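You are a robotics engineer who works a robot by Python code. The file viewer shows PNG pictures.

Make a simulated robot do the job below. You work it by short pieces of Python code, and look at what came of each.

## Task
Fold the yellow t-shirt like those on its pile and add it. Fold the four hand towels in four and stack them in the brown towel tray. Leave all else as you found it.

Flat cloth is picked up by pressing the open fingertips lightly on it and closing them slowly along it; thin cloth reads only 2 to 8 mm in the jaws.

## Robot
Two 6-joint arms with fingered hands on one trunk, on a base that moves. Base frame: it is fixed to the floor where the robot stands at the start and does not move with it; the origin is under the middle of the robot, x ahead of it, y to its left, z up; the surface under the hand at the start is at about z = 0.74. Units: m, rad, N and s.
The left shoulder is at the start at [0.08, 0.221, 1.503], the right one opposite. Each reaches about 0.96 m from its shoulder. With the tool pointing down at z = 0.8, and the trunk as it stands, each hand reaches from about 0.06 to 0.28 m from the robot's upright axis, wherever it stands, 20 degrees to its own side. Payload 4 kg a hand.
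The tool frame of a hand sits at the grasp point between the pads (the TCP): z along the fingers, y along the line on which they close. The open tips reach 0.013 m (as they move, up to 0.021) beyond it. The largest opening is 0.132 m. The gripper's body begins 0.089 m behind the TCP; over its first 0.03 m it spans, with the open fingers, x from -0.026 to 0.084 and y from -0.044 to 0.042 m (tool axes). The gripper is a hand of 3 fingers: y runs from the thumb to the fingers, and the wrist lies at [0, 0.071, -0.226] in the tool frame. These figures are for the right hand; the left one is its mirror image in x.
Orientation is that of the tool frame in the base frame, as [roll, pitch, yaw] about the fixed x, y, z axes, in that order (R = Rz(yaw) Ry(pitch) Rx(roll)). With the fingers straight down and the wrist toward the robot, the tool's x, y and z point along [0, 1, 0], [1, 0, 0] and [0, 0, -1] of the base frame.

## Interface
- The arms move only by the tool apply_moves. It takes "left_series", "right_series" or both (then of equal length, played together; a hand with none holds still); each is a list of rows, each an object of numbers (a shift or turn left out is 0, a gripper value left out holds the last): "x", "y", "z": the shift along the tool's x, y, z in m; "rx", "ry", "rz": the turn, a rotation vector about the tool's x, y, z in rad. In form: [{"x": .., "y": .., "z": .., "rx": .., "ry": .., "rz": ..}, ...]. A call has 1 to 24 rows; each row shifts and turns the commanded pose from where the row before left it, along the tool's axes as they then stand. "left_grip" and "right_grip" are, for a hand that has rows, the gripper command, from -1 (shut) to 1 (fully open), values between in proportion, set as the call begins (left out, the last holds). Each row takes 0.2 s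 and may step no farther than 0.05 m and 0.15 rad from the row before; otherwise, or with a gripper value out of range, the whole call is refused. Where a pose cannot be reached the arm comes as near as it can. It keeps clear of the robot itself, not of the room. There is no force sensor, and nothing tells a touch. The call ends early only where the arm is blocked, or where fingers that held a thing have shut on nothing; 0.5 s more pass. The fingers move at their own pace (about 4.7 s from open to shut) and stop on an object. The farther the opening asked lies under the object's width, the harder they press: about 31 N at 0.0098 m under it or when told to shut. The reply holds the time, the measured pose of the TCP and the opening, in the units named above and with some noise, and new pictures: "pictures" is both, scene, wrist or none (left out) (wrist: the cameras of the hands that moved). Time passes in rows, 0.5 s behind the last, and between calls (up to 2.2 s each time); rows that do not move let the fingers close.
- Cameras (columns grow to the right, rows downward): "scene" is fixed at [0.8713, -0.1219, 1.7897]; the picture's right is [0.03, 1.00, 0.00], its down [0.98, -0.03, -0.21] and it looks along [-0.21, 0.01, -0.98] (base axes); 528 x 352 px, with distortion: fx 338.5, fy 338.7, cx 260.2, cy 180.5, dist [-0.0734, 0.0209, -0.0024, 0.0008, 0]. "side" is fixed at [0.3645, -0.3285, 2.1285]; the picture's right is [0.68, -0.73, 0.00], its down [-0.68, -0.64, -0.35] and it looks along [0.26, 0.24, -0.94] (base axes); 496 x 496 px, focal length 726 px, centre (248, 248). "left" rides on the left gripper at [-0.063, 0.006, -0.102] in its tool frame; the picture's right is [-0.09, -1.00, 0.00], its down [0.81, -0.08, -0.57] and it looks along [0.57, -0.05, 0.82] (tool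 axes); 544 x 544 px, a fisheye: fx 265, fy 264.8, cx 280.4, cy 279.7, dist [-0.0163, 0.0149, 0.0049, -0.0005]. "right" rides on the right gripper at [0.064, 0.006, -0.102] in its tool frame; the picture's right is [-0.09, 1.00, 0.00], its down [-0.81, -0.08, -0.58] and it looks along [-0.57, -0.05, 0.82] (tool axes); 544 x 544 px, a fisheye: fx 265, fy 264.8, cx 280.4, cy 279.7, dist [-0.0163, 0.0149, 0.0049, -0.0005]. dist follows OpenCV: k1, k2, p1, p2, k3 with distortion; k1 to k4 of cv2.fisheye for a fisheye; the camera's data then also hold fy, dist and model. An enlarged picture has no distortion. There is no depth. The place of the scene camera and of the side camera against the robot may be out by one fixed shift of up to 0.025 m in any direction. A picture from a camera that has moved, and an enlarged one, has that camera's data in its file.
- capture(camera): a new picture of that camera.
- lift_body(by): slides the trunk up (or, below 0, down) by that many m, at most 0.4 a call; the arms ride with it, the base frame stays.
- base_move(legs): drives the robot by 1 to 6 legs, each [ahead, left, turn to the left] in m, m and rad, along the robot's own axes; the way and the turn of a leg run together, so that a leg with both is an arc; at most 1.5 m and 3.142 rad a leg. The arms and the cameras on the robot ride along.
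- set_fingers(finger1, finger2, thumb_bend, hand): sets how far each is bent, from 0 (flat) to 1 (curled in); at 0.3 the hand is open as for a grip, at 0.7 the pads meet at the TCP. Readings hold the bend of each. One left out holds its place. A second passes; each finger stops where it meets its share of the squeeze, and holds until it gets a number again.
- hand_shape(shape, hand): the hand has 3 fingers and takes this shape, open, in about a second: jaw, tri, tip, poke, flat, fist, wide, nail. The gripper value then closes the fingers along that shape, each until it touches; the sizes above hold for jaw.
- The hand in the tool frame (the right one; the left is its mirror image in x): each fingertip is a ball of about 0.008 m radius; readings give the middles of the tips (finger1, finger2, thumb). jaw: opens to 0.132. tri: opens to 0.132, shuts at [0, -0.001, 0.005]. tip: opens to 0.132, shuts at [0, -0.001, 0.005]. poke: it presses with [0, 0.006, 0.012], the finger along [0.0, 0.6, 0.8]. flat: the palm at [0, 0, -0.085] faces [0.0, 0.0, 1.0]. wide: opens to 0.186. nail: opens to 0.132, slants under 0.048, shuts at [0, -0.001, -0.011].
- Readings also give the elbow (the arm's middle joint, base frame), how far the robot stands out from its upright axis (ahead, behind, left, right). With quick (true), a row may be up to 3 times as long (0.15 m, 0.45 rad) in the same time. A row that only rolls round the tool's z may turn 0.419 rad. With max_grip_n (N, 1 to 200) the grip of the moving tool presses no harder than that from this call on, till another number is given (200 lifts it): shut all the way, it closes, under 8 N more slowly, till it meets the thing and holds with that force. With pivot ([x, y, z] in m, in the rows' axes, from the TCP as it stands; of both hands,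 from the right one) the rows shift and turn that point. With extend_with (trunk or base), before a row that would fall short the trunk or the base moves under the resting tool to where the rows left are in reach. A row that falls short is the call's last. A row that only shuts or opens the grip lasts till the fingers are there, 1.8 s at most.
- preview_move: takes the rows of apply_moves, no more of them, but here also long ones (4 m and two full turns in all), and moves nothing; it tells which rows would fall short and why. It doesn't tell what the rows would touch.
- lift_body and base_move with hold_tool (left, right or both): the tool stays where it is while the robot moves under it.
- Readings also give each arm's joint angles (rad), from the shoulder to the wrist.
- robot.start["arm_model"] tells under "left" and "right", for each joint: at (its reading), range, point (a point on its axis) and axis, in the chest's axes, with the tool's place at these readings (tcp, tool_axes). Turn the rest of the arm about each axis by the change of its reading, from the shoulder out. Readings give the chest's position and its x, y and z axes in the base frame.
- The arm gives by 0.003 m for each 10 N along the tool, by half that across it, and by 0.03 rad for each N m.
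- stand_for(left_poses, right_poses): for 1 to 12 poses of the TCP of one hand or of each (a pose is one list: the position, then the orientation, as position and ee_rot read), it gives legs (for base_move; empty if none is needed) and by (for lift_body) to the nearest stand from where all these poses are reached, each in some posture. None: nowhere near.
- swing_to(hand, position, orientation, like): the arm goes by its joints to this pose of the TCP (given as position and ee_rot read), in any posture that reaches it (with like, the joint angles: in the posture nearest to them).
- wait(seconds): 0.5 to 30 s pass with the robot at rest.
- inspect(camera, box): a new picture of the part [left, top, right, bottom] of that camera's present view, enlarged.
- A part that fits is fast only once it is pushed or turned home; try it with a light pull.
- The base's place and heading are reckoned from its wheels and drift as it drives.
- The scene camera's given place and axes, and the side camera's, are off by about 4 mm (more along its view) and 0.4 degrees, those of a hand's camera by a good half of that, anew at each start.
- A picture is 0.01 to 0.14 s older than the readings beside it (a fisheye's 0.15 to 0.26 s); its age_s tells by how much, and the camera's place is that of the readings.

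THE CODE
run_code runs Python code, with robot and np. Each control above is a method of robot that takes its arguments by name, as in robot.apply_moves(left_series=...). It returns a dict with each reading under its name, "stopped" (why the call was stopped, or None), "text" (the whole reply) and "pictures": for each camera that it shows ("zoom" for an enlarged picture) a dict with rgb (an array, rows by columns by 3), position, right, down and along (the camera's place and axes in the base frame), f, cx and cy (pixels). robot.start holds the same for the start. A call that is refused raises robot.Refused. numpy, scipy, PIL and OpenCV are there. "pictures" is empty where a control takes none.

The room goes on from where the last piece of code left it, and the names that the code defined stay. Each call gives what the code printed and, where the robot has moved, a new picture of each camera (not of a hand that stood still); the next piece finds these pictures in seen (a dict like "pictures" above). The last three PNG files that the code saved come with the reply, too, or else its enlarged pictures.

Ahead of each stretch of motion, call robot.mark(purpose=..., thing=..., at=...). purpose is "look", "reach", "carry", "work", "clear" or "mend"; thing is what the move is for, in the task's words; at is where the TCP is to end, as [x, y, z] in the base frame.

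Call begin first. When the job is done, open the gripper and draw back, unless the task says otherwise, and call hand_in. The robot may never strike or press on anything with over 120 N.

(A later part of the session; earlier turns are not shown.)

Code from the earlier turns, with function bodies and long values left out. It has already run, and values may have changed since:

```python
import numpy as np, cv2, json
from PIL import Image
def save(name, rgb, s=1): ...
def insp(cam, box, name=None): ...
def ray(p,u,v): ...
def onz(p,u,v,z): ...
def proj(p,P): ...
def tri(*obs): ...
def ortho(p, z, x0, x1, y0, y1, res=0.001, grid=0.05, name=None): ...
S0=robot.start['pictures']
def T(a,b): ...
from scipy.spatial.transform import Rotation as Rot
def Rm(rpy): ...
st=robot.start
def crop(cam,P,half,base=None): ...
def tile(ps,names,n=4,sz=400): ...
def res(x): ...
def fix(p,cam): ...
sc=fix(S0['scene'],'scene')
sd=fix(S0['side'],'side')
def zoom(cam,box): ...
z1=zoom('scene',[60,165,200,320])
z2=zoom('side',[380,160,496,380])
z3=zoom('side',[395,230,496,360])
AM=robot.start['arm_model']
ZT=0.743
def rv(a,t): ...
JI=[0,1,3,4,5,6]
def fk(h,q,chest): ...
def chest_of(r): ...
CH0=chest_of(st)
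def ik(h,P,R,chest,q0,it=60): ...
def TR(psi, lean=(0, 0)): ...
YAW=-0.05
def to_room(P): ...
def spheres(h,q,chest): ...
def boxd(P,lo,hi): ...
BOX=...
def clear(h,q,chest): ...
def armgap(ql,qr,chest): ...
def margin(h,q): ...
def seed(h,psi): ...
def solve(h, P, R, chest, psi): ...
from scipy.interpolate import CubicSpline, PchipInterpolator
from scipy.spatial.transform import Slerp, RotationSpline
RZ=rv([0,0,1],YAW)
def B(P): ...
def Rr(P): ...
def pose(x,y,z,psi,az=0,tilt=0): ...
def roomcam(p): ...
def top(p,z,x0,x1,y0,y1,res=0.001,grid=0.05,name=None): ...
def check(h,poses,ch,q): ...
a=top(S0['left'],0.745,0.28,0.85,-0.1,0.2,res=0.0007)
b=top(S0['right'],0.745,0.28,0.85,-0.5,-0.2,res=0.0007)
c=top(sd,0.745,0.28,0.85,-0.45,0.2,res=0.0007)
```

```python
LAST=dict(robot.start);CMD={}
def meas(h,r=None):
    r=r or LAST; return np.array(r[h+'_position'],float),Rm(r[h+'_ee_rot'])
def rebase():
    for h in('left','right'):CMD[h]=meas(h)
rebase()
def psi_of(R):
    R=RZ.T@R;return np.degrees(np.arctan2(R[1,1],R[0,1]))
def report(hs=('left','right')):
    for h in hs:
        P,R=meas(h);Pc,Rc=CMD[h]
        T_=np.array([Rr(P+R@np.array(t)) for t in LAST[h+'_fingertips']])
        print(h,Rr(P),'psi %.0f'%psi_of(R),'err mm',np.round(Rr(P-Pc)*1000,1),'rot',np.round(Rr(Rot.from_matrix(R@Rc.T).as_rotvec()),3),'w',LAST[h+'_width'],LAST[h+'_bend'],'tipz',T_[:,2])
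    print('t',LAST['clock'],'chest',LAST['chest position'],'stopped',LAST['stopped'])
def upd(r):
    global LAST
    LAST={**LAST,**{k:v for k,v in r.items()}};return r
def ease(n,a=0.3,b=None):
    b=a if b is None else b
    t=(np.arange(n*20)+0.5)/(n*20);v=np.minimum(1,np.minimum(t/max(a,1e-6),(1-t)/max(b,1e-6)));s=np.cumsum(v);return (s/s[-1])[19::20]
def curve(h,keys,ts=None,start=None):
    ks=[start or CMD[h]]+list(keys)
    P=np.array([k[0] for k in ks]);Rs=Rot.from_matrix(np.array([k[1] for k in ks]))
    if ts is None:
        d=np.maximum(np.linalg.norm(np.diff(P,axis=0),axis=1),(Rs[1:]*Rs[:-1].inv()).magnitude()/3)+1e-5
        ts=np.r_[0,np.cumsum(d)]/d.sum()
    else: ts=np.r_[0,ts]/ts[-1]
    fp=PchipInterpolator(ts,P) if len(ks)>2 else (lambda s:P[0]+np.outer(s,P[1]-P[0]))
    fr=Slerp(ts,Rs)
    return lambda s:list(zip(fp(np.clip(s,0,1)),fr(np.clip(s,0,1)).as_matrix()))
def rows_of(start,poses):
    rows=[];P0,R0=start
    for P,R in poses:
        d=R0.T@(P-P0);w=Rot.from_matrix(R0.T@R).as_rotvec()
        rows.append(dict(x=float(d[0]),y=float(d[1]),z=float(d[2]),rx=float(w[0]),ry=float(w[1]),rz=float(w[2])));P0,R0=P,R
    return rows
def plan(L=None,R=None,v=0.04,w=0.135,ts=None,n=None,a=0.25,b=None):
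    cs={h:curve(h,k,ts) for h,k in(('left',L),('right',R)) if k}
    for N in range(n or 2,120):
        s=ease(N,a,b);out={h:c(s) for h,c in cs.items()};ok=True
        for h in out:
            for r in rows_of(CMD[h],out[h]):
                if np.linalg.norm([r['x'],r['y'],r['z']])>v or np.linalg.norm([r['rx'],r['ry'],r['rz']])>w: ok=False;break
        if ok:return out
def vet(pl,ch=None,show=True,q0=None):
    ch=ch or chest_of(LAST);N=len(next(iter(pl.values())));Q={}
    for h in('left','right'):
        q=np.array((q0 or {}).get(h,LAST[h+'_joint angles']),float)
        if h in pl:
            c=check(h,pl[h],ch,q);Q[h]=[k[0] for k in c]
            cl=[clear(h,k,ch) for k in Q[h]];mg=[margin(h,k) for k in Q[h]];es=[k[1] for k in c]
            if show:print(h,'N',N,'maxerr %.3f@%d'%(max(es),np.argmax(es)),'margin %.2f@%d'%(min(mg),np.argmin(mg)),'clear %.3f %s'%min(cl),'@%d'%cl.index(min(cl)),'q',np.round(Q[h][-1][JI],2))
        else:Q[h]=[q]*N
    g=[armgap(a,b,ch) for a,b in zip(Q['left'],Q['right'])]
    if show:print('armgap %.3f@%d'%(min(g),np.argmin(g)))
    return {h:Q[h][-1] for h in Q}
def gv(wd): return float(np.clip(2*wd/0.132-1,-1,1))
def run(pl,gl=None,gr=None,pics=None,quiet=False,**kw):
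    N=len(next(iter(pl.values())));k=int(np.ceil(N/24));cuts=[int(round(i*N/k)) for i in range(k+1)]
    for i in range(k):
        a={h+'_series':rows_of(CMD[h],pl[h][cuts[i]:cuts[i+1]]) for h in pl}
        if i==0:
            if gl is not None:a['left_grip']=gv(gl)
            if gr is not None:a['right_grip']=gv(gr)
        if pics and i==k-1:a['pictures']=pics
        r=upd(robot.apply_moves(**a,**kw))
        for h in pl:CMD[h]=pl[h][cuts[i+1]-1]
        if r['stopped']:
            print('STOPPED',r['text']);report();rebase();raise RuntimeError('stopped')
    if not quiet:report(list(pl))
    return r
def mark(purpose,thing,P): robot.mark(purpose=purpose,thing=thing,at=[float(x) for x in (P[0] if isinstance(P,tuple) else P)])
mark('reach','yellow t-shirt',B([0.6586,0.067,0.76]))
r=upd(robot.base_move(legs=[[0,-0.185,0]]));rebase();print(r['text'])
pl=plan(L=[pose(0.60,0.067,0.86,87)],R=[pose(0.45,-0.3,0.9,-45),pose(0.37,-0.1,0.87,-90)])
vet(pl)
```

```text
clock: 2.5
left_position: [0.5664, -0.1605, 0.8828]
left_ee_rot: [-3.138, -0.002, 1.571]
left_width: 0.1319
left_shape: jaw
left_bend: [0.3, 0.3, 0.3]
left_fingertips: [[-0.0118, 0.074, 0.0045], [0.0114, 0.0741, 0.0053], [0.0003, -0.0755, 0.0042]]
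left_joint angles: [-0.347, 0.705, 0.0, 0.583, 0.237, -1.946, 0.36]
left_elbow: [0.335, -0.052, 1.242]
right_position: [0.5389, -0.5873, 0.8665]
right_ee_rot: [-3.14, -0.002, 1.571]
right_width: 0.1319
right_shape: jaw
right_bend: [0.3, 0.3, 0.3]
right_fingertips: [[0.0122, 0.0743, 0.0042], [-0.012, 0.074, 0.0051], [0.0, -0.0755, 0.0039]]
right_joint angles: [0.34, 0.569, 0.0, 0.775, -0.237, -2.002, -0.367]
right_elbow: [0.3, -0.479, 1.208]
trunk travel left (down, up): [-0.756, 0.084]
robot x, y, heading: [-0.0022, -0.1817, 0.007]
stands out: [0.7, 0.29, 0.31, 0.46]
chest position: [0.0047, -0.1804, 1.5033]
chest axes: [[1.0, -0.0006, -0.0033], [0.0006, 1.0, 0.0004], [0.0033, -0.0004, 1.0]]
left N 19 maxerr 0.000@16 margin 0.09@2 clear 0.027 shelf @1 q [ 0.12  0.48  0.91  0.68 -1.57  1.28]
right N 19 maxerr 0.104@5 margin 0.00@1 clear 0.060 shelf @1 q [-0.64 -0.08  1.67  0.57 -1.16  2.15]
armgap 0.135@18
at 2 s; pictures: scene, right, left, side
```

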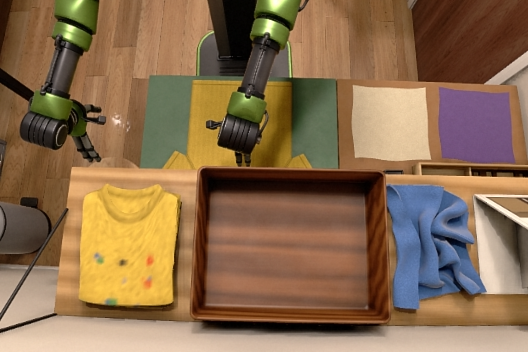

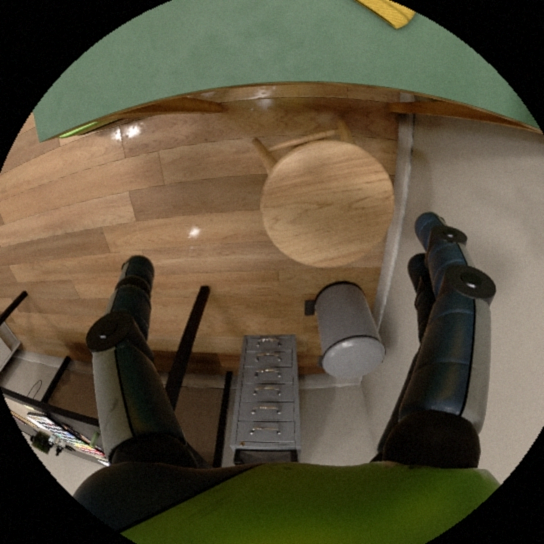

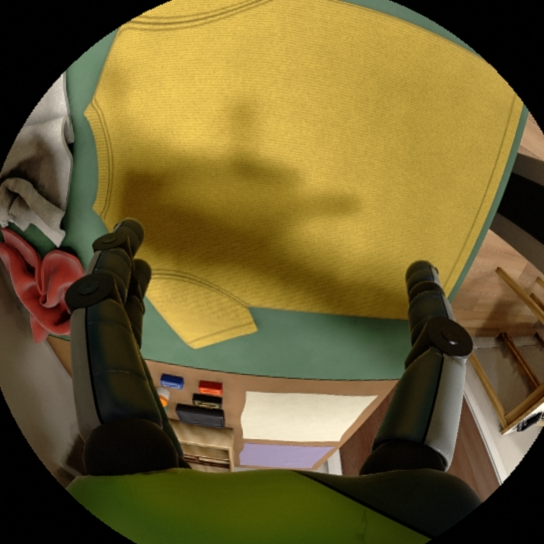

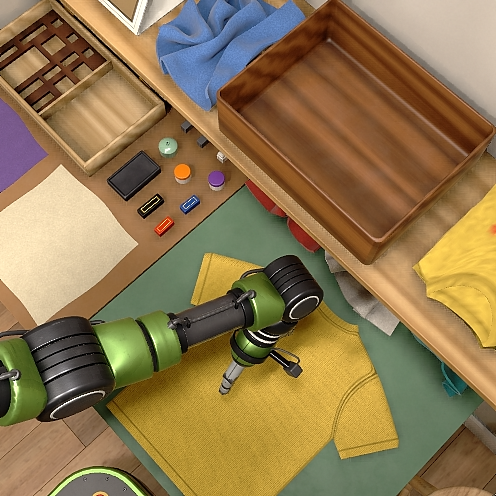

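```python
def cap(cam): return fix(robot.capture(camera=cam)['pictures'][cam],cam)
a=top(seen['left'],0.745,0.28,0.85,-0.35,0.2,res=0.0007);c=top(fix(seen['side'],'side'),0.745,0.28,0.85,-0.45,0.2,res=0.0007)
Image.fromarray(np.hstack([a,c])).save('a.png')
pl=plan(L=[pose(0.58,0.0,0.88,45),pose(0.60,0.067,0.86,87)],R=[pose(0.53,-0.40,0.87,-50,0,8),pose(0.38,-0.1,0.87,-90)])
vet(pl)
def prev(pl):
    N=len(next(iter(pl.values())));idx=np.unique(np.linspace(0,N-1,min(N,24)).round().astype(int))
    r=robot.preview_move(**{h+'_series':rows_of(CMD[h],[pl[h][i] for i in idx]) for h in pl});print(r['text'])
prev(pl)
```

```text
left N 24 maxerr 0.000@19 margin 0.04@6 clear 0.028 shelf @0 q [ 0.12  0.48  0.91  0.68 -1.57  1.28]
right N 24 maxerr 0.028@6 margin 0.00@3 clear 0.062 shelf @0 q [-0.63 -0.06  1.65  0.58 -1.17  2.13]
armgap 0.135@23
right hand would fall short: row 4, 5, 6, 7, 8, 9, 10, 11, 12, 13, 14, 15, 16, 17, 18, 19, 20, 21, 22, 23 (row 4: joint 5 at its end (1 is at the shoulder); short by 0.009 m and 0.07 rad; another posture of the arm reaches the last pose; with extend_with the robot looks for a place from which the rows are in reach)
left fingertips at the last pose, as now bent (base frame): [[0.621, 0.11, 0.856], [0.597, 0.112, 0.856], [0.593, -0.037, 0.857]]
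right fingertips at the last pose, as now bent (base frame): [[0.382, -0.193, 0.866], [0.358, -0.191, 0.866], [0.377, -0.043, 0.867]]
at 2 s; pictures: scene, side, a.png
```

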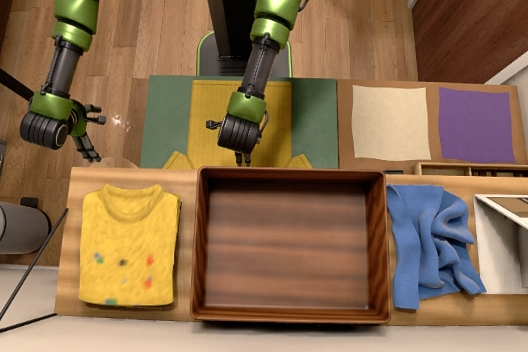

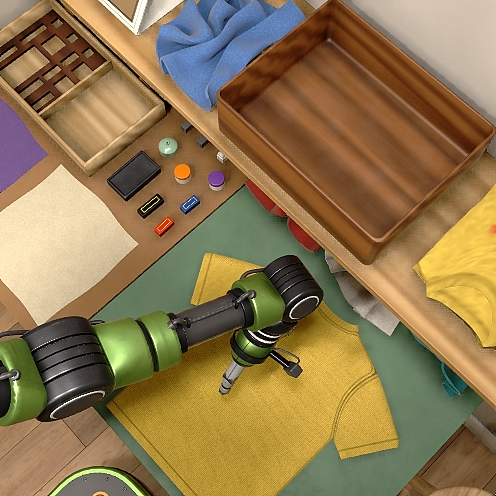

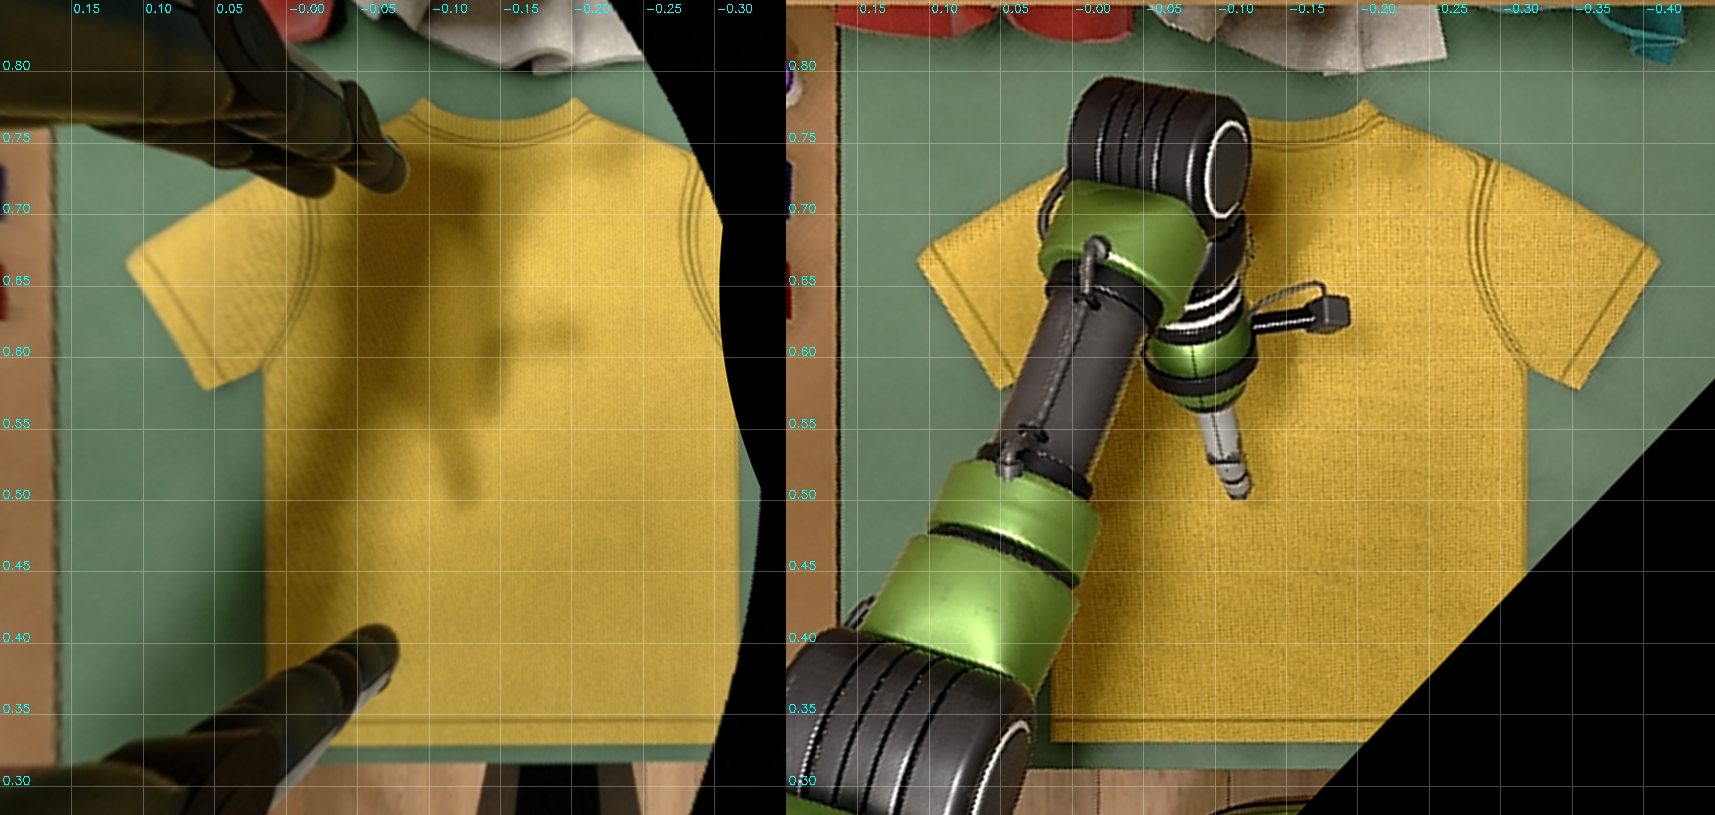

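```python
pl=plan(L=[pose(0.58,-0.02,0.88,40),pose(0.60,0.067,0.86,87)],R=[pose(0.57,-0.45,0.865,-45,0,14),pose(0.38,-0.1,0.87,-90)],v=0.047)
q=vet(pl);prev(pl)
for H in (1.4,1.3):
    ch=(np.array([0.005,-0.1804,H]),np.eye(3));vet({h:[pl[h][-1]] for h in pl},ch,q0=q)
```

```text
left N 23 maxerr 0.000@2 margin 0.05@5 clear 0.028 shelf @0 q [ 0.12  0.48  0.91  0.68 -1.57  1.28]
right N 23 maxerr 0.002@5 margin 0.00@4 clear 0.062 shelf @0 q [-0.63 -0.06  1.65  0.58 -1.17  2.13]
armgap 0.135@22
every row is in reach
left fingertips at the last pose, as now bent (base frame): [[0.62, 0.11, 0.856], [0.596, 0.112, 0.856], [0.593, -0.037, 0.857]]
right fingertips at the last pose, as now bent (base frame): [[0.382, -0.192, 0.866], [0.358, -0.191, 0.866], [0.377, -0.043, 0.867]]
left N 1 maxerr 0.000@0 margin 0.18@0 clear 0.072 shelf @0 q [ 0.12  0.42  1.29  0.7  -1.82  1.49]
right N 1 maxerr 0.000@0 margin 0.58@0 clear 0.161 table @0 q [-0.63 -0.04  1.93  0.53 -1.43  2.3 ]
armgap 0.107@0
left N 1 maxerr 0.006@0 margin 0.00@0 clear 0.072 shelf @0 q [ 0.12  0.47  1.51  0.77 -2.01  1.68]
right N 1 maxerr 0.000@0 margin 0.32@0 clear 0.161 table @0 q [-0.63  0.05  2.14  0.53 -1.69  2.45]
armgap 0.094@0
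at 2 s; pictures: scene, side
```

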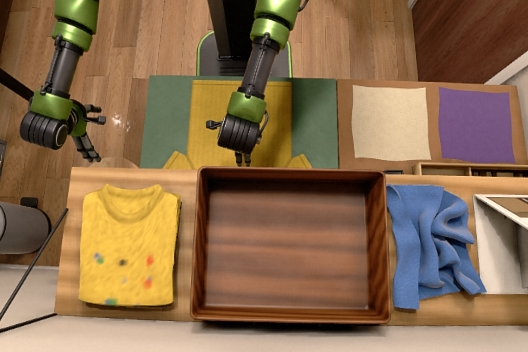

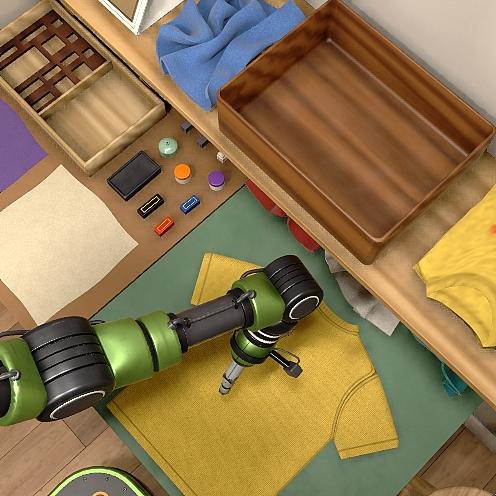

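```python
pl=plan(L=[pose(0.58,-0.02,0.87,40,0,3),pose(0.615,0.067,0.835,87)],R=[pose(0.575,-0.45,0.86,-45,0,16),pose(0.37,-0.05,0.835,-90)],v=0.048)
q=vet(pl)
ch=(np.array([0.005,-0.1804,1.31]),np.eye(3));vet({h:[pl[h][-1]] for h in pl},ch,q0=q)
mark('reach','yellow t-shirt',pose(0.6586,0.067,0.76,87))
run(pl,gl=0.032,gr=0.032)
r=upd(robot.lift_body(by=-0.19,hold_tool='both'));report();print(LAST['left_fingertips'],LAST['right_fingertips'],LAST['left_joint angles'],LAST['right_joint angles'])
```

```text
left N 25 maxerr 0.000@20 margin 0.05@5 clear 0.028 shelf @0 q [ 0.12  0.59  0.63  0.68 -1.44  1.18]
right N 25 maxerr 0.000@1 margin 0.01@5 clear 0.062 shelf @0 q [-0.74  0.03  1.45  0.56 -1.02  2.18]
armgap 0.117@24
left N 1 maxerr 0.000@0 margin 0.07@0 clear 0.061 shelf @0 q [ 0.12  0.49  1.37  0.73 -1.94  1.6 ]
right N 1 maxerr 0.000@0 margin 0.50@0 clear 0.126 table @0 q [-0.75  0.07  1.98  0.47 -1.51  2.47]
armgap 0.049@0
left [0.6124 0.0673 0.8364] psi 87 err mm [-2.6  0.3  1.4] rot [ 0.    -0.    -0.002] w 0.0327 [0.6, 0.6, 0.61] tipz [0.8312 0.8317 0.8325]
right [ 0.3691 -0.0493  0.835 ] psi -90 err mm [-0.9  0.7  0. ] rot [ 0.    -0.003 -0.001] w 0.0324 [0.6, 0.6, 0.6] tipz [0.8296 0.8299 0.8307]
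t 10.1 chest [0.0033, -0.1788, 1.5033] stopped None
left [0.6129 0.0672 0.8369] psi 87 err mm [-2.1  0.2  1.9] rot [ 0.    -0.002 -0.004] w 0.0327 [0.6, 0.6, 0.61] tipz [0.8317 0.8322 0.833 ]
right [ 0.369  -0.0495  0.8357] psi -90 err mm [-1.   0.5  0.7] rot [ 0.    -0.003 -0.001] w 0.0324 [0.6, 0.6, 0.6] tipz [0.8303 0.8306 0.8314]
t 13.5 chest [0.003, -0.1788, 1.3133] stopped None
[[-0.0123, 0.024, 0.0052], [0.0121, 0.0235, 0.0047], [-0.0001, -0.0253, 0.0039]] [[0.0124, 0.0234, 0.0054], [-0.0125, 0.0242, 0.0051], [0.0003, -0.0253, 0.0043]] [0.12, 0.478, 0.0, 1.396, 0.738, -1.944, 1.599] [-0.752, 0.061, 0.0, 1.979, 0.461, -1.503, 2.468]
at 13 s; pictures: scene, right, left, side
```

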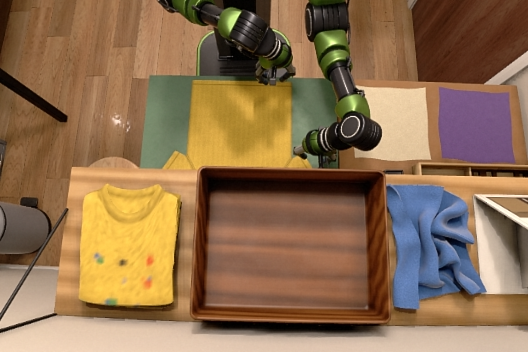

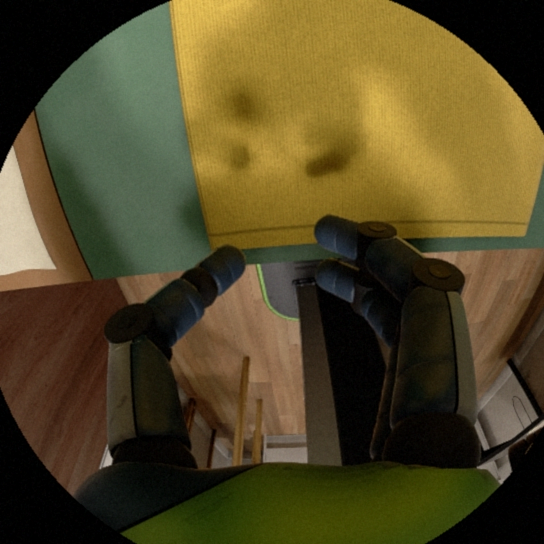

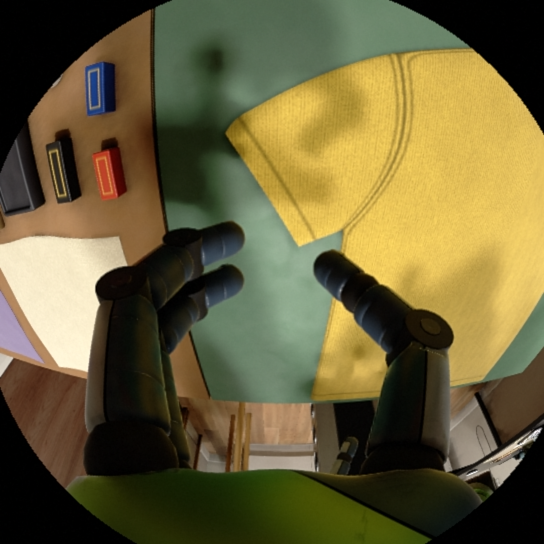

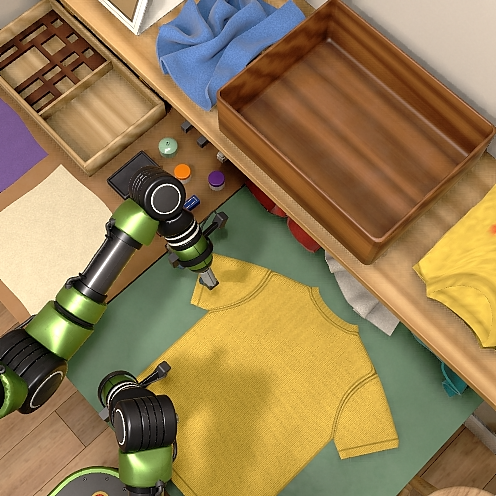

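```python
L1=seen['left'];R1=seen['right']
for a,b in[((174,234),(226,132)),((265,189),(299,246)),((255,149),(343,231))]:
    X,e=tri((S0['left'],*a),(L1,*b));print(Rr(X),e)
X,e=tri((L1,313,401),(R1,213,250));print('hem',Rr(X),e)
X,e=tri((S0['left'],487,204),(R1,213,250));print('hem',Rr(X),e)
X,e=tri((S0['right'],61,165),(R1,529,235));print('hemR',Rr(X),e)
a=top(L1,0.745,0.55,0.78,-0.08,0.15,res=0.0004,grid=0.01*2);b=top(R1,0.745,0.28,0.51,-0.15,0.08,res=0.0004,grid=0.02)
Image.fromarray(np.hstack([a,b])).save('a.png')
p=insp('left',[170,190,400,340],'b.png')
```

```text
[0.667  0.1064 0.7506] [0.00014543019813028732, 0.00014543019813043618]
[0.5784 0.0505 0.751 ] [0.0004352717109530878, 0.000435271710953121]
[0.5919 0.0152 0.7467] [0.00048499852764400785, 0.00048499852764391006]
hem [0.3371 0.0093 0.7531] [0.001273093966971925, 0.001273093966971901]
hem [0.3377 0.0089 0.754 ] [0.0011798862210459623, 0.0011798862210459225]
hemR [ 0.3357 -0.319   0.7477] [0.0012164725508418159, 0.0012164725508418206]
at 13 s; pictures: a.png, b.png
```

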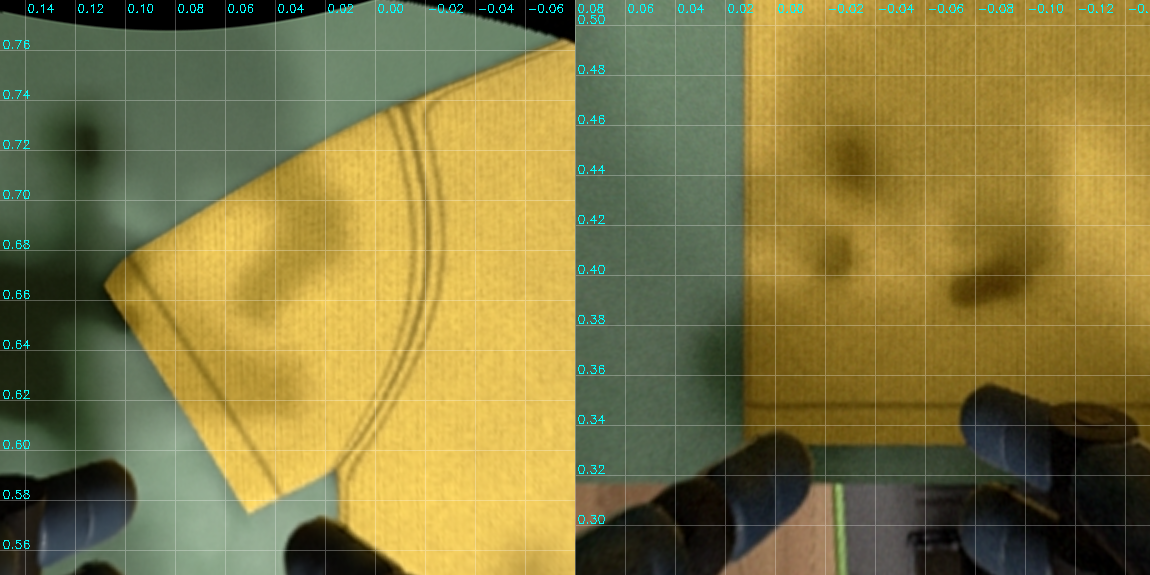

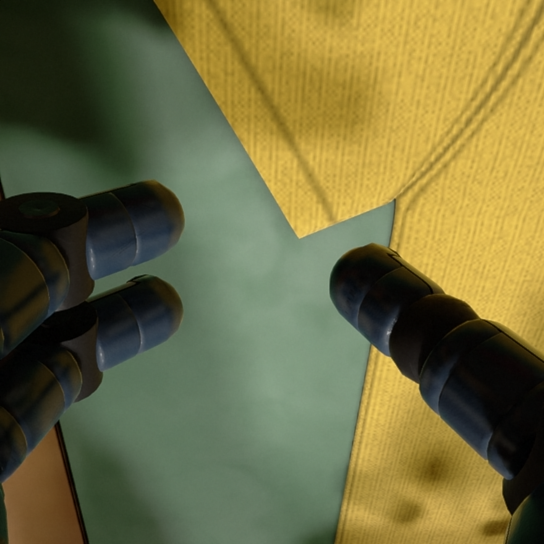

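```python
rebase()
pl=plan(L=[pose(0.655,0.066,0.79,85),pose(0.659,0.066,0.759,85)],R=[pose(0.356,-0.02,0.79,-90),pose(0.354,-0.0175,0.759,-90)],v=0.025,b=0.5)
vet(pl);run(pl,pics='wrist');print(LAST['left_fingertips'],LAST['right_fingertips'])
```

```text
left N 7 maxerr 0.000@6 margin 0.09@0 clear 0.036 shelf @2 q [ 0.1   0.64  0.89  0.68 -1.69  1.36]
right N 7 maxerr 0.000@5 margin 0.52@0 clear 0.050 table @6 q [-0.82  0.05  1.76  0.45 -1.27  2.43]
armgap 0.038@1
left [0.6594 0.0658 0.7588] psi 85 err mm [ 0.4 -0.2 -0.2] rot [-0.004 -0.002  0.005] w 0.0327 [0.6, 0.6, 0.61] tipz [0.7535 0.754  0.755 ]
right [ 0.3537 -0.0176  0.7586] psi -90 err mm [-0.3 -0.1 -0.4] rot [-0.002  0.007  0.001] w 0.0324 [0.6, 0.6, 0.6] tipz [0.7532 0.7536 0.7543]
t 15.2 chest [0.0031, -0.1787, 1.3133] stopped None
[[-0.0123, 0.024, 0.0052], [0.0121, 0.0235, 0.0047], [-0.0001, -0.0253, 0.0039]] [[0.0124, 0.0234, 0.0054], [-0.0125, 0.0242, 0.0051], [0.0003, -0.0253, 0.0043]]
at 15 s; pictures: scene, right, left, side
```

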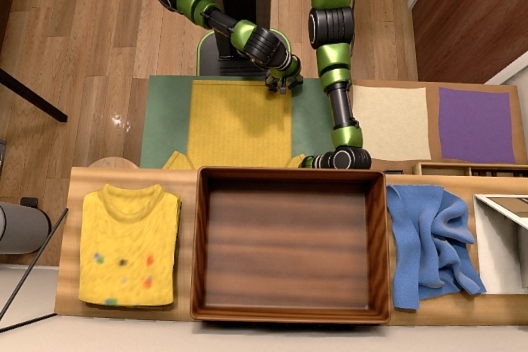

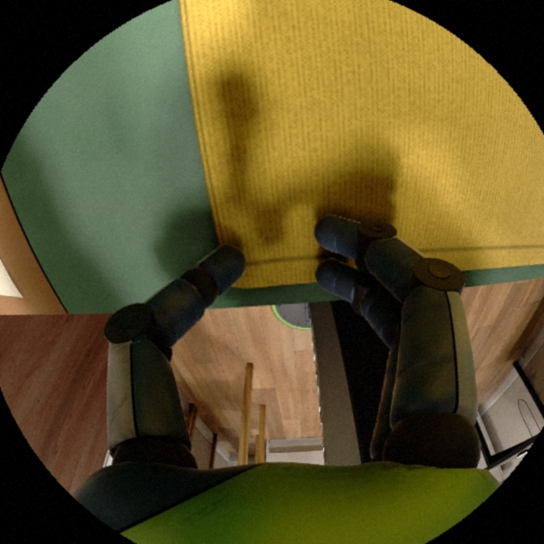

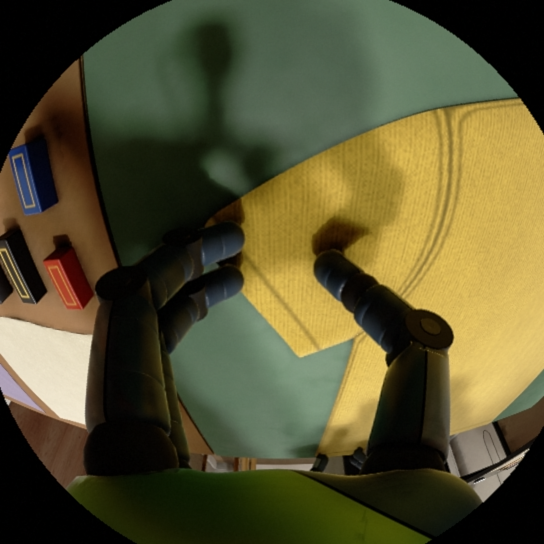

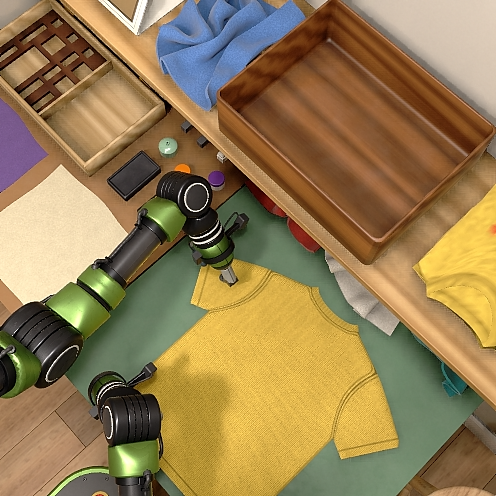

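```python
L2=seen['left'];R2=seen['right']
X,e=tri((L1,299,246),(L2,300,357));print(Rr(X),e)
X,e=tri((L1,343,231),(L2,355,338));print(Rr(X),e)
def shift(h,d,R=None):
    P,R0=CMD[h];return (P+B(d),R0 if R is None else R@R0)
pl=plan(L=[shift('left',[0,0,-0.005])],R=[shift('right',[0,0,-0.005])],n=2)
run(pl,pics='wrist');print(LAST['left_fingertips'],LAST['right_fingertips'])
```

```text
[0.5748 0.0506 0.7447] [0.0003489422212843294, 0.00034894222128433556]
[0.5888 0.0133 0.7402] [0.0004810659991722452, 0.00048106599917227804]
left [0.6595 0.0659 0.7558] psi 85 err mm [ 0.5 -0.1  1.8] rot [-0.004 -0.004  0.005] w 0.0327 [0.6, 0.6, 0.6] tipz [0.7506 0.751  0.752 ]
right [ 0.3534 -0.0181  0.7556] psi -90 err mm [-0.6 -0.6  1.6] rot [-0.002  0.005  0.001] w 0.0325 [0.61, 0.6, 0.6] tipz [0.7502 0.7506 0.7513]
t 16.0 chest [0.0023, -0.179, 1.3135] stopped None
[[-0.0123, 0.024, 0.0052], [0.0121, 0.0235, 0.0047], [-0.0001, -0.0253, 0.0039]] [[0.0124, 0.0234, 0.0054], [-0.0125, 0.0242, 0.0051], [0.0003, -0.0253, 0.0043]]
at 16 s; pictures: scene, right, left, side
```

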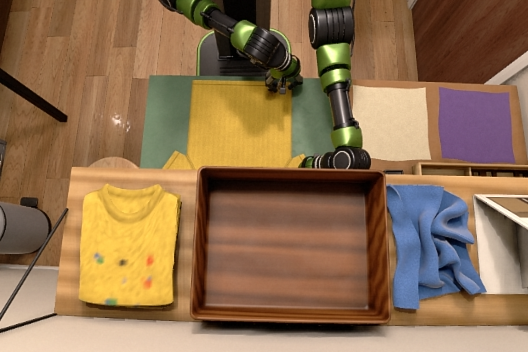

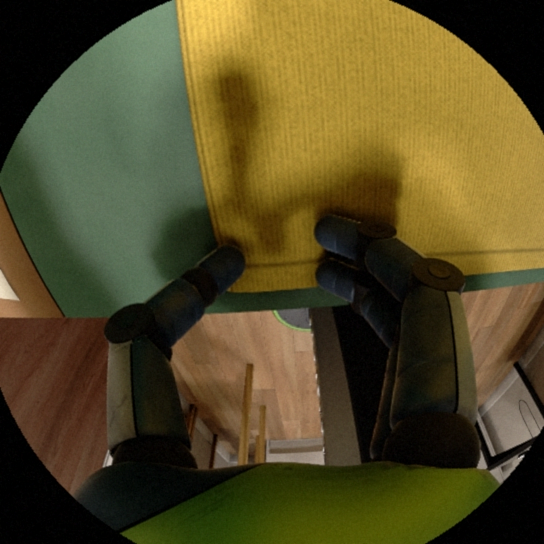

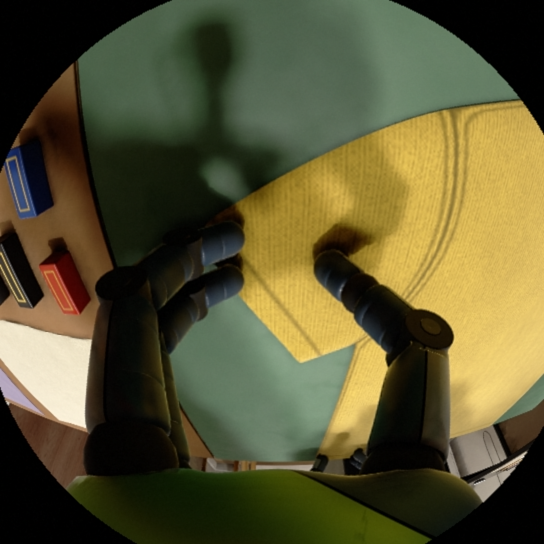

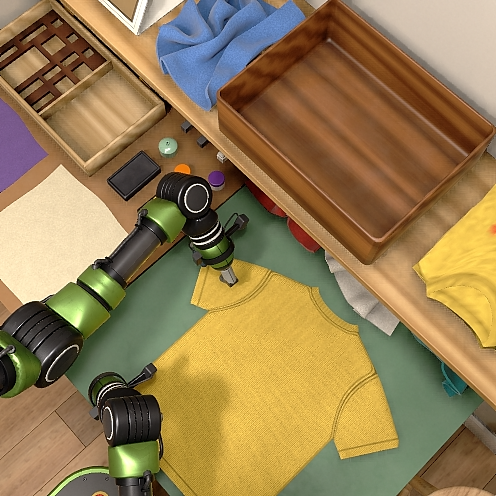

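```python
def toolrot(Pq,rx=0,ry=0,rz=0): return (Pq[0],Pq[1]@Rot.from_rotvec([rx,ry,rz]).as_matrix())
def lin(h,tgt,n,hold=0):
    c=curve(h,[tgt])(np.arange(1,n+1)/n);return c+[c[-1]]*hold
mark('work','yellow t-shirt',shift('left',[0,-0.013,0]))
pl={'left':lin('left',toolrot(shift('left',[0,-0.013,0]),rx=-0.02),5,2),'right':lin('right',toolrot(shift('right',[0,-0.013,0]),rx=-0.02),5,2)}
run(pl,gl=0,gr=0);print(LAST['left_fingertips'],LAST['right_fingertips'])
def hands(name='a.png',box=(170,160,390,380),hs=('left','right')):
    ims=[robot.inspect(camera=h,box=list(box))['pictures']['zoom']['rgb'] for h in hs]
    Image.fromarray(np.hstack(ims)).save(name)
hands()
```

```text
left [0.6599 0.0531 0.7568] psi 85 err mm [0.9 0.1 2.8] rot [-0.    -0.007  0.005] w 0.0 [0.7, 0.7, 0.7] tipz [0.7506 0.7507 0.7511]
right [ 0.354  -0.0309  0.7569] psi -90 err mm [-0.  -0.4  2.9] rot [ 0.002  0.003 -0.001] w 0.0 [0.7, 0.7, 0.7] tipz [0.7497 0.7511 0.7519]
t 18.0 chest [0.0016, -0.1794, 1.3135] stopped None
[[-0.0116, 0.0071, 0.0064], [0.0115, 0.0066, 0.0062], [0.0003, -0.0077, 0.0055]] [[0.0115, 0.0076, 0.0073], [-0.0113, 0.0069, 0.006], [-0.0008, -0.0085, 0.0049]]
at 19 s; pictures: scene, right, left, side, a.png
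```

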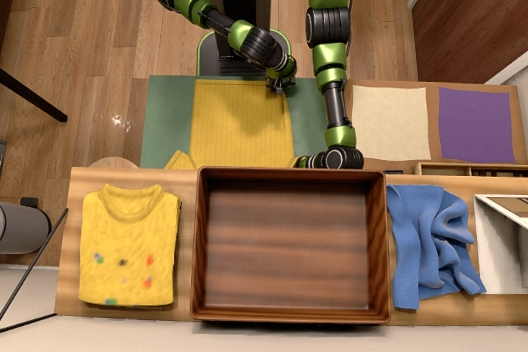

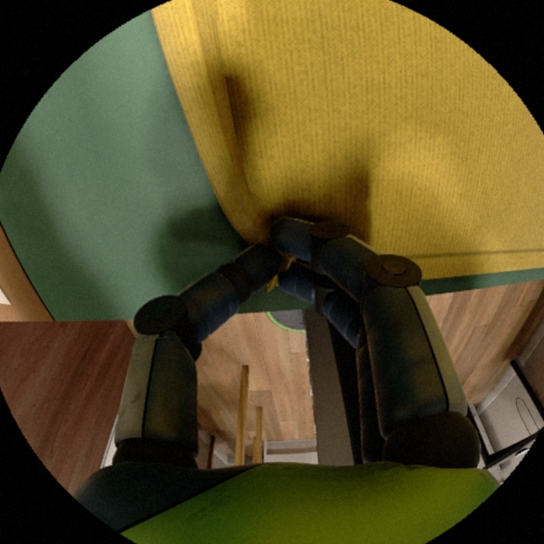

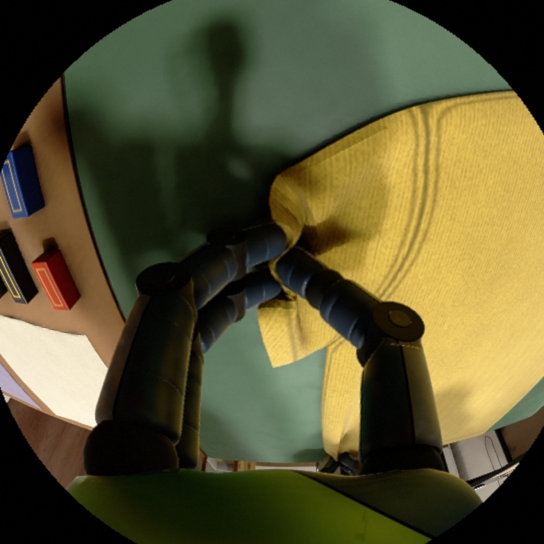

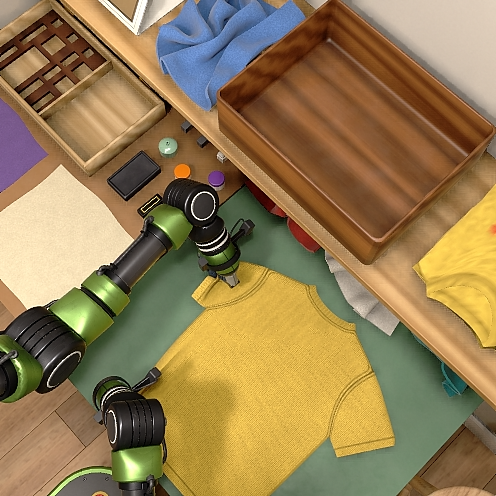

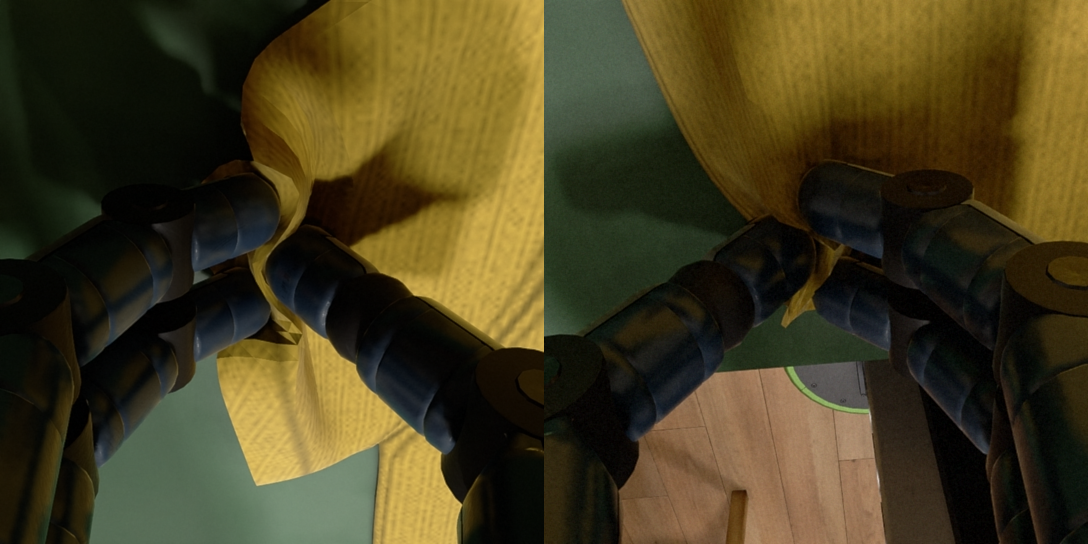

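```python
def view(name='a.png',z=0.745,x0=0.28,x1=0.86,y0=-0.48,y1=0.2,res=0.0008,grid=0.05):
    zs=zoom('side',[40,160,496,496]) if False else cap('side')
    zc=zoom('scene',[130,60,350,180])
    a=top(zs,z,x0,x1,y0,y1,res,grid);b=top(zc,z,x0,x1,y0,y1,res,grid)
    Image.fromarray(np.hstack([a,b])).save(name)
view()
```

```text
at 19 s; pictures: a.png
```

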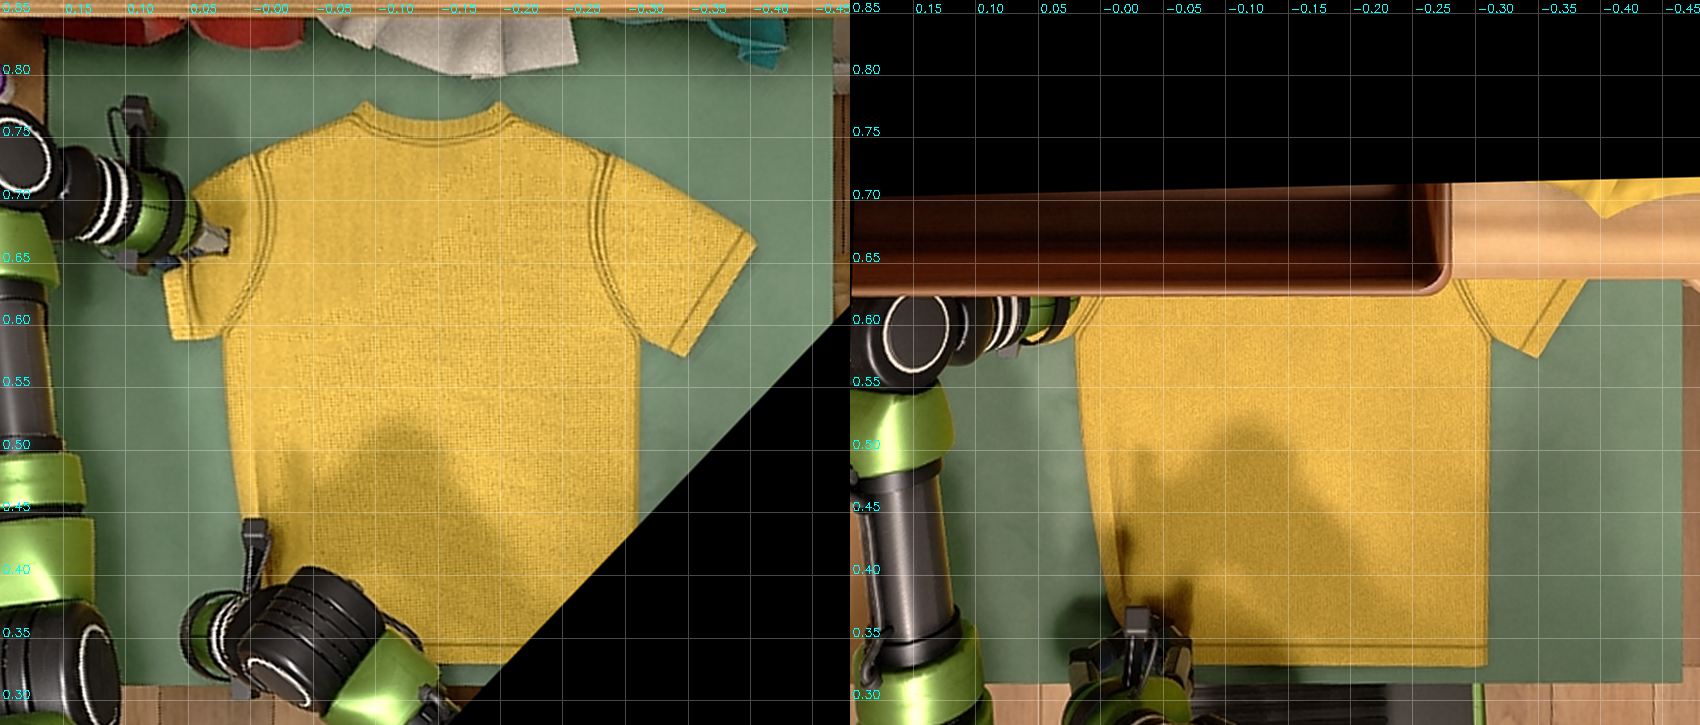

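```python
pl=plan(L=[pose(0.659,0.025,0.80,86,0,3),pose(0.66,-0.045,0.85,90,0,10),pose(0.66,-0.10,0.835,92,30,12)],
        R=[pose(0.353,-0.04,0.77,-90),pose(0.352,-0.06,0.787,-90,90,8),pose(0.351,-0.078,0.79,-90,90,16)],v=0.02,ts=[1,2.4,3.4],b=0.15)
vet(pl)
mark('work','yellow t-shirt',pose(0.66,-0.163,0.767,92))
run(pl);view()
```

```text
left N 15 maxerr 0.000@0 margin 0.28@5 clear 0.041 shelf @5 q [-0.23  0.5   1.36  0.55 -1.55  1.8 ]
right N 15 maxerr 0.000@5 margin 0.57@14 clear 0.046 table @0 q [-0.58 -0.17  1.99  0.79 -1.23  2.17]
armgap 0.038@14
left [ 0.6611 -0.0997  0.8343] psi 93 err mm [ 1.1  0.3 -0.7] rot [-0.005  0.002  0.001] w 0.0 [0.71, 0.71, 0.7] tipz [0.8321 0.8282 0.8297]
right [ 0.3504 -0.0779  0.7898] psi -90 err mm [-0.6  0.1 -0.2] rot [-0.004  0.005  0.001] w 0.0 [0.71, 0.71, 0.7] tipz [0.7837 0.7832 0.788 ]
t 23.0 chest [0.0027, -0.1798, 1.3133] stopped None
at 23 s; pictures: scene, right, left, side, a.png
```

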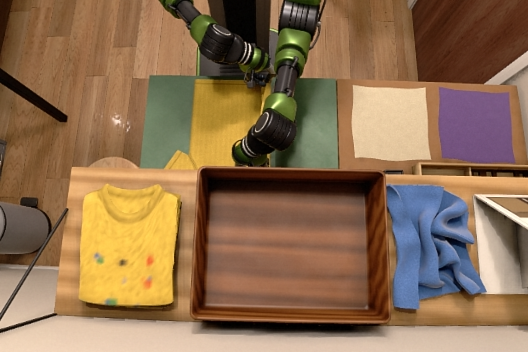

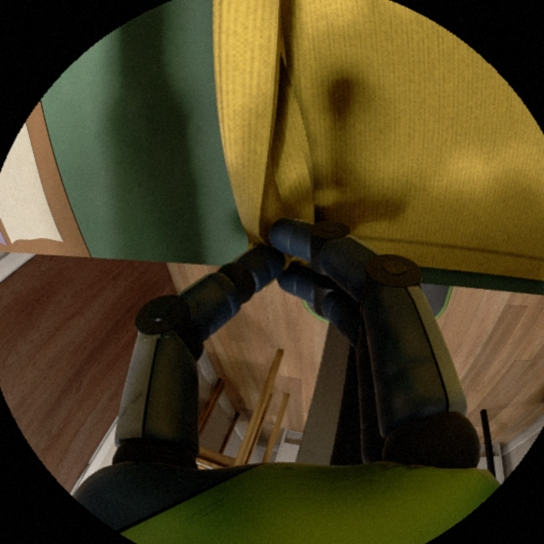

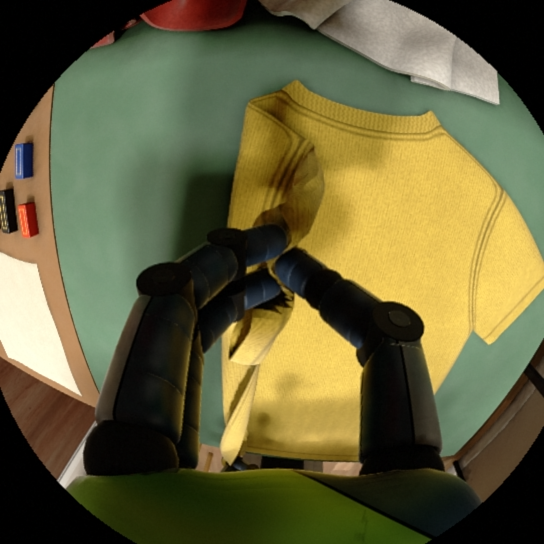

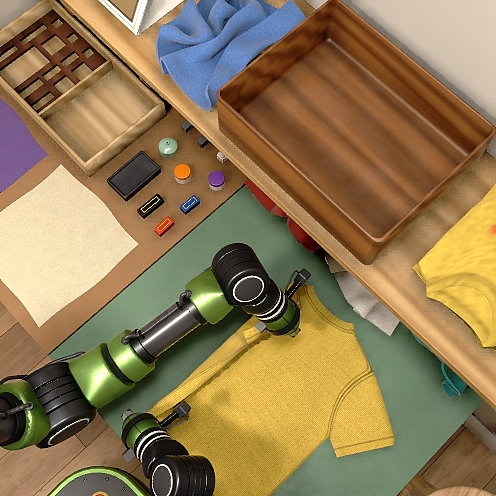

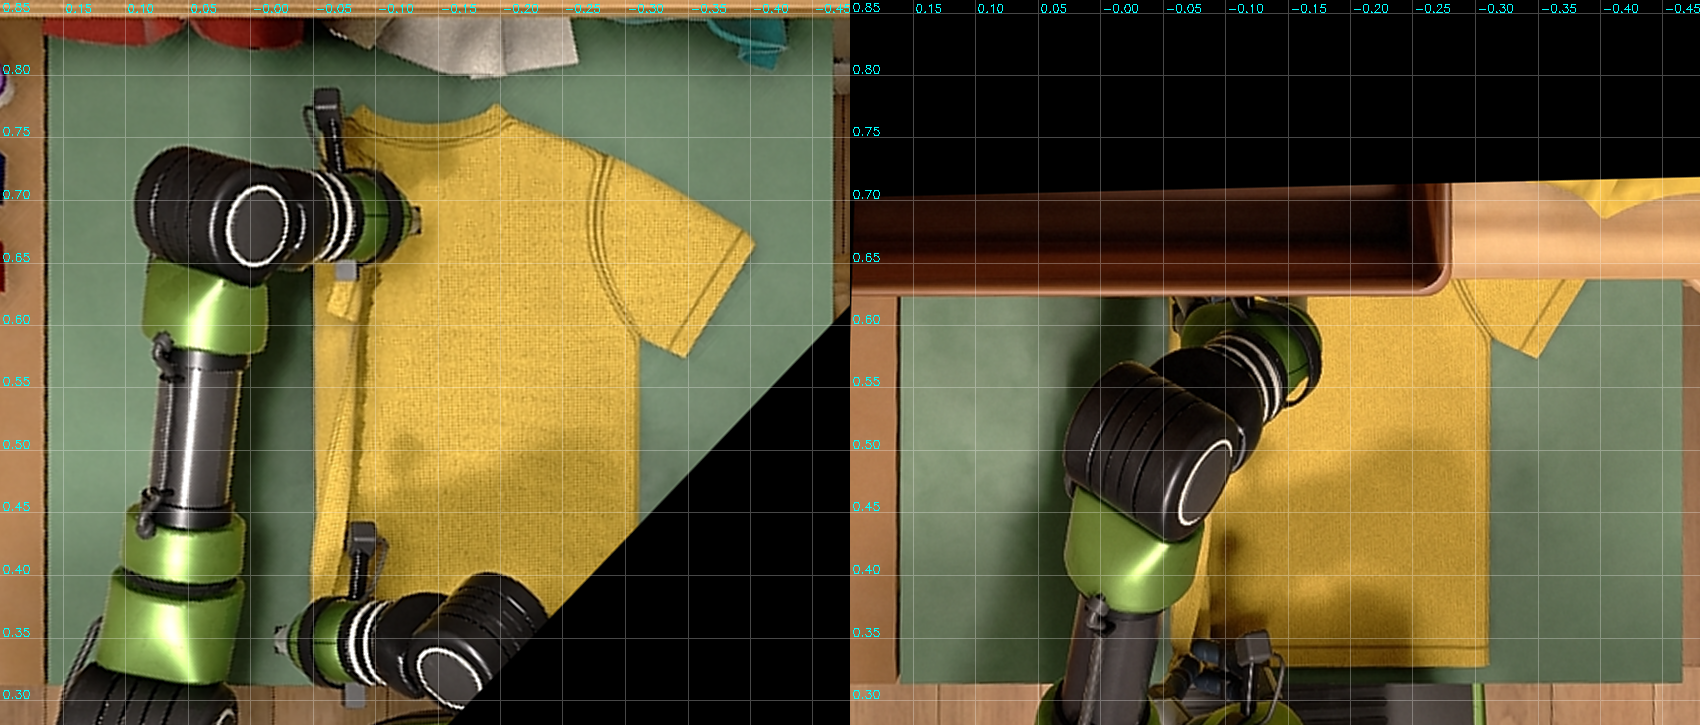

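```python
pl=plan(L=[pose(0.66,-0.145,0.805,92,60,14),pose(0.66,-0.17,0.768,92,75,16)],
        R=[pose(0.350,-0.09,0.779,-90,90,24),pose(0.350,-0.098,0.766,-90,90,30)],v=0.02,a=0.15,b=0.4)
vet(pl)
run(pl);view();hands('b.png',box=(110,80,450,420))
```

```text
left N 7 maxerr 0.000@6 margin 0.47@0 clear 0.058 table @6 q [-0.4   0.66  0.91  0.38 -1.35  1.89]
right N 7 maxerr 0.000@6 margin 0.57@0 clear 0.036 table @6 q [-0.4  -0.27  1.9   1.16 -1.17  1.8 ]
armgap 0.038@0
left [ 0.6612 -0.1696  0.7674] psi 93 err mm [ 1.2  0.4 -0.6] rot [-0.001  0.002  0.004] w 0.0 [0.71, 0.71, 0.7] tipz [0.7629 0.7633 0.7616]
right [ 0.35   -0.0989  0.7661] psi -90 err mm [-0.  -0.9  0.1] rot [-0.005  0.005 -0.002] w 0.0 [0.71, 0.71, 0.7] tipz [0.7596 0.7591 0.766 ]
t 24.9 chest [0.0027, -0.1803, 1.3133] stopped None
at 25 s; pictures: scene, right, left, side, a.png, b.png
```

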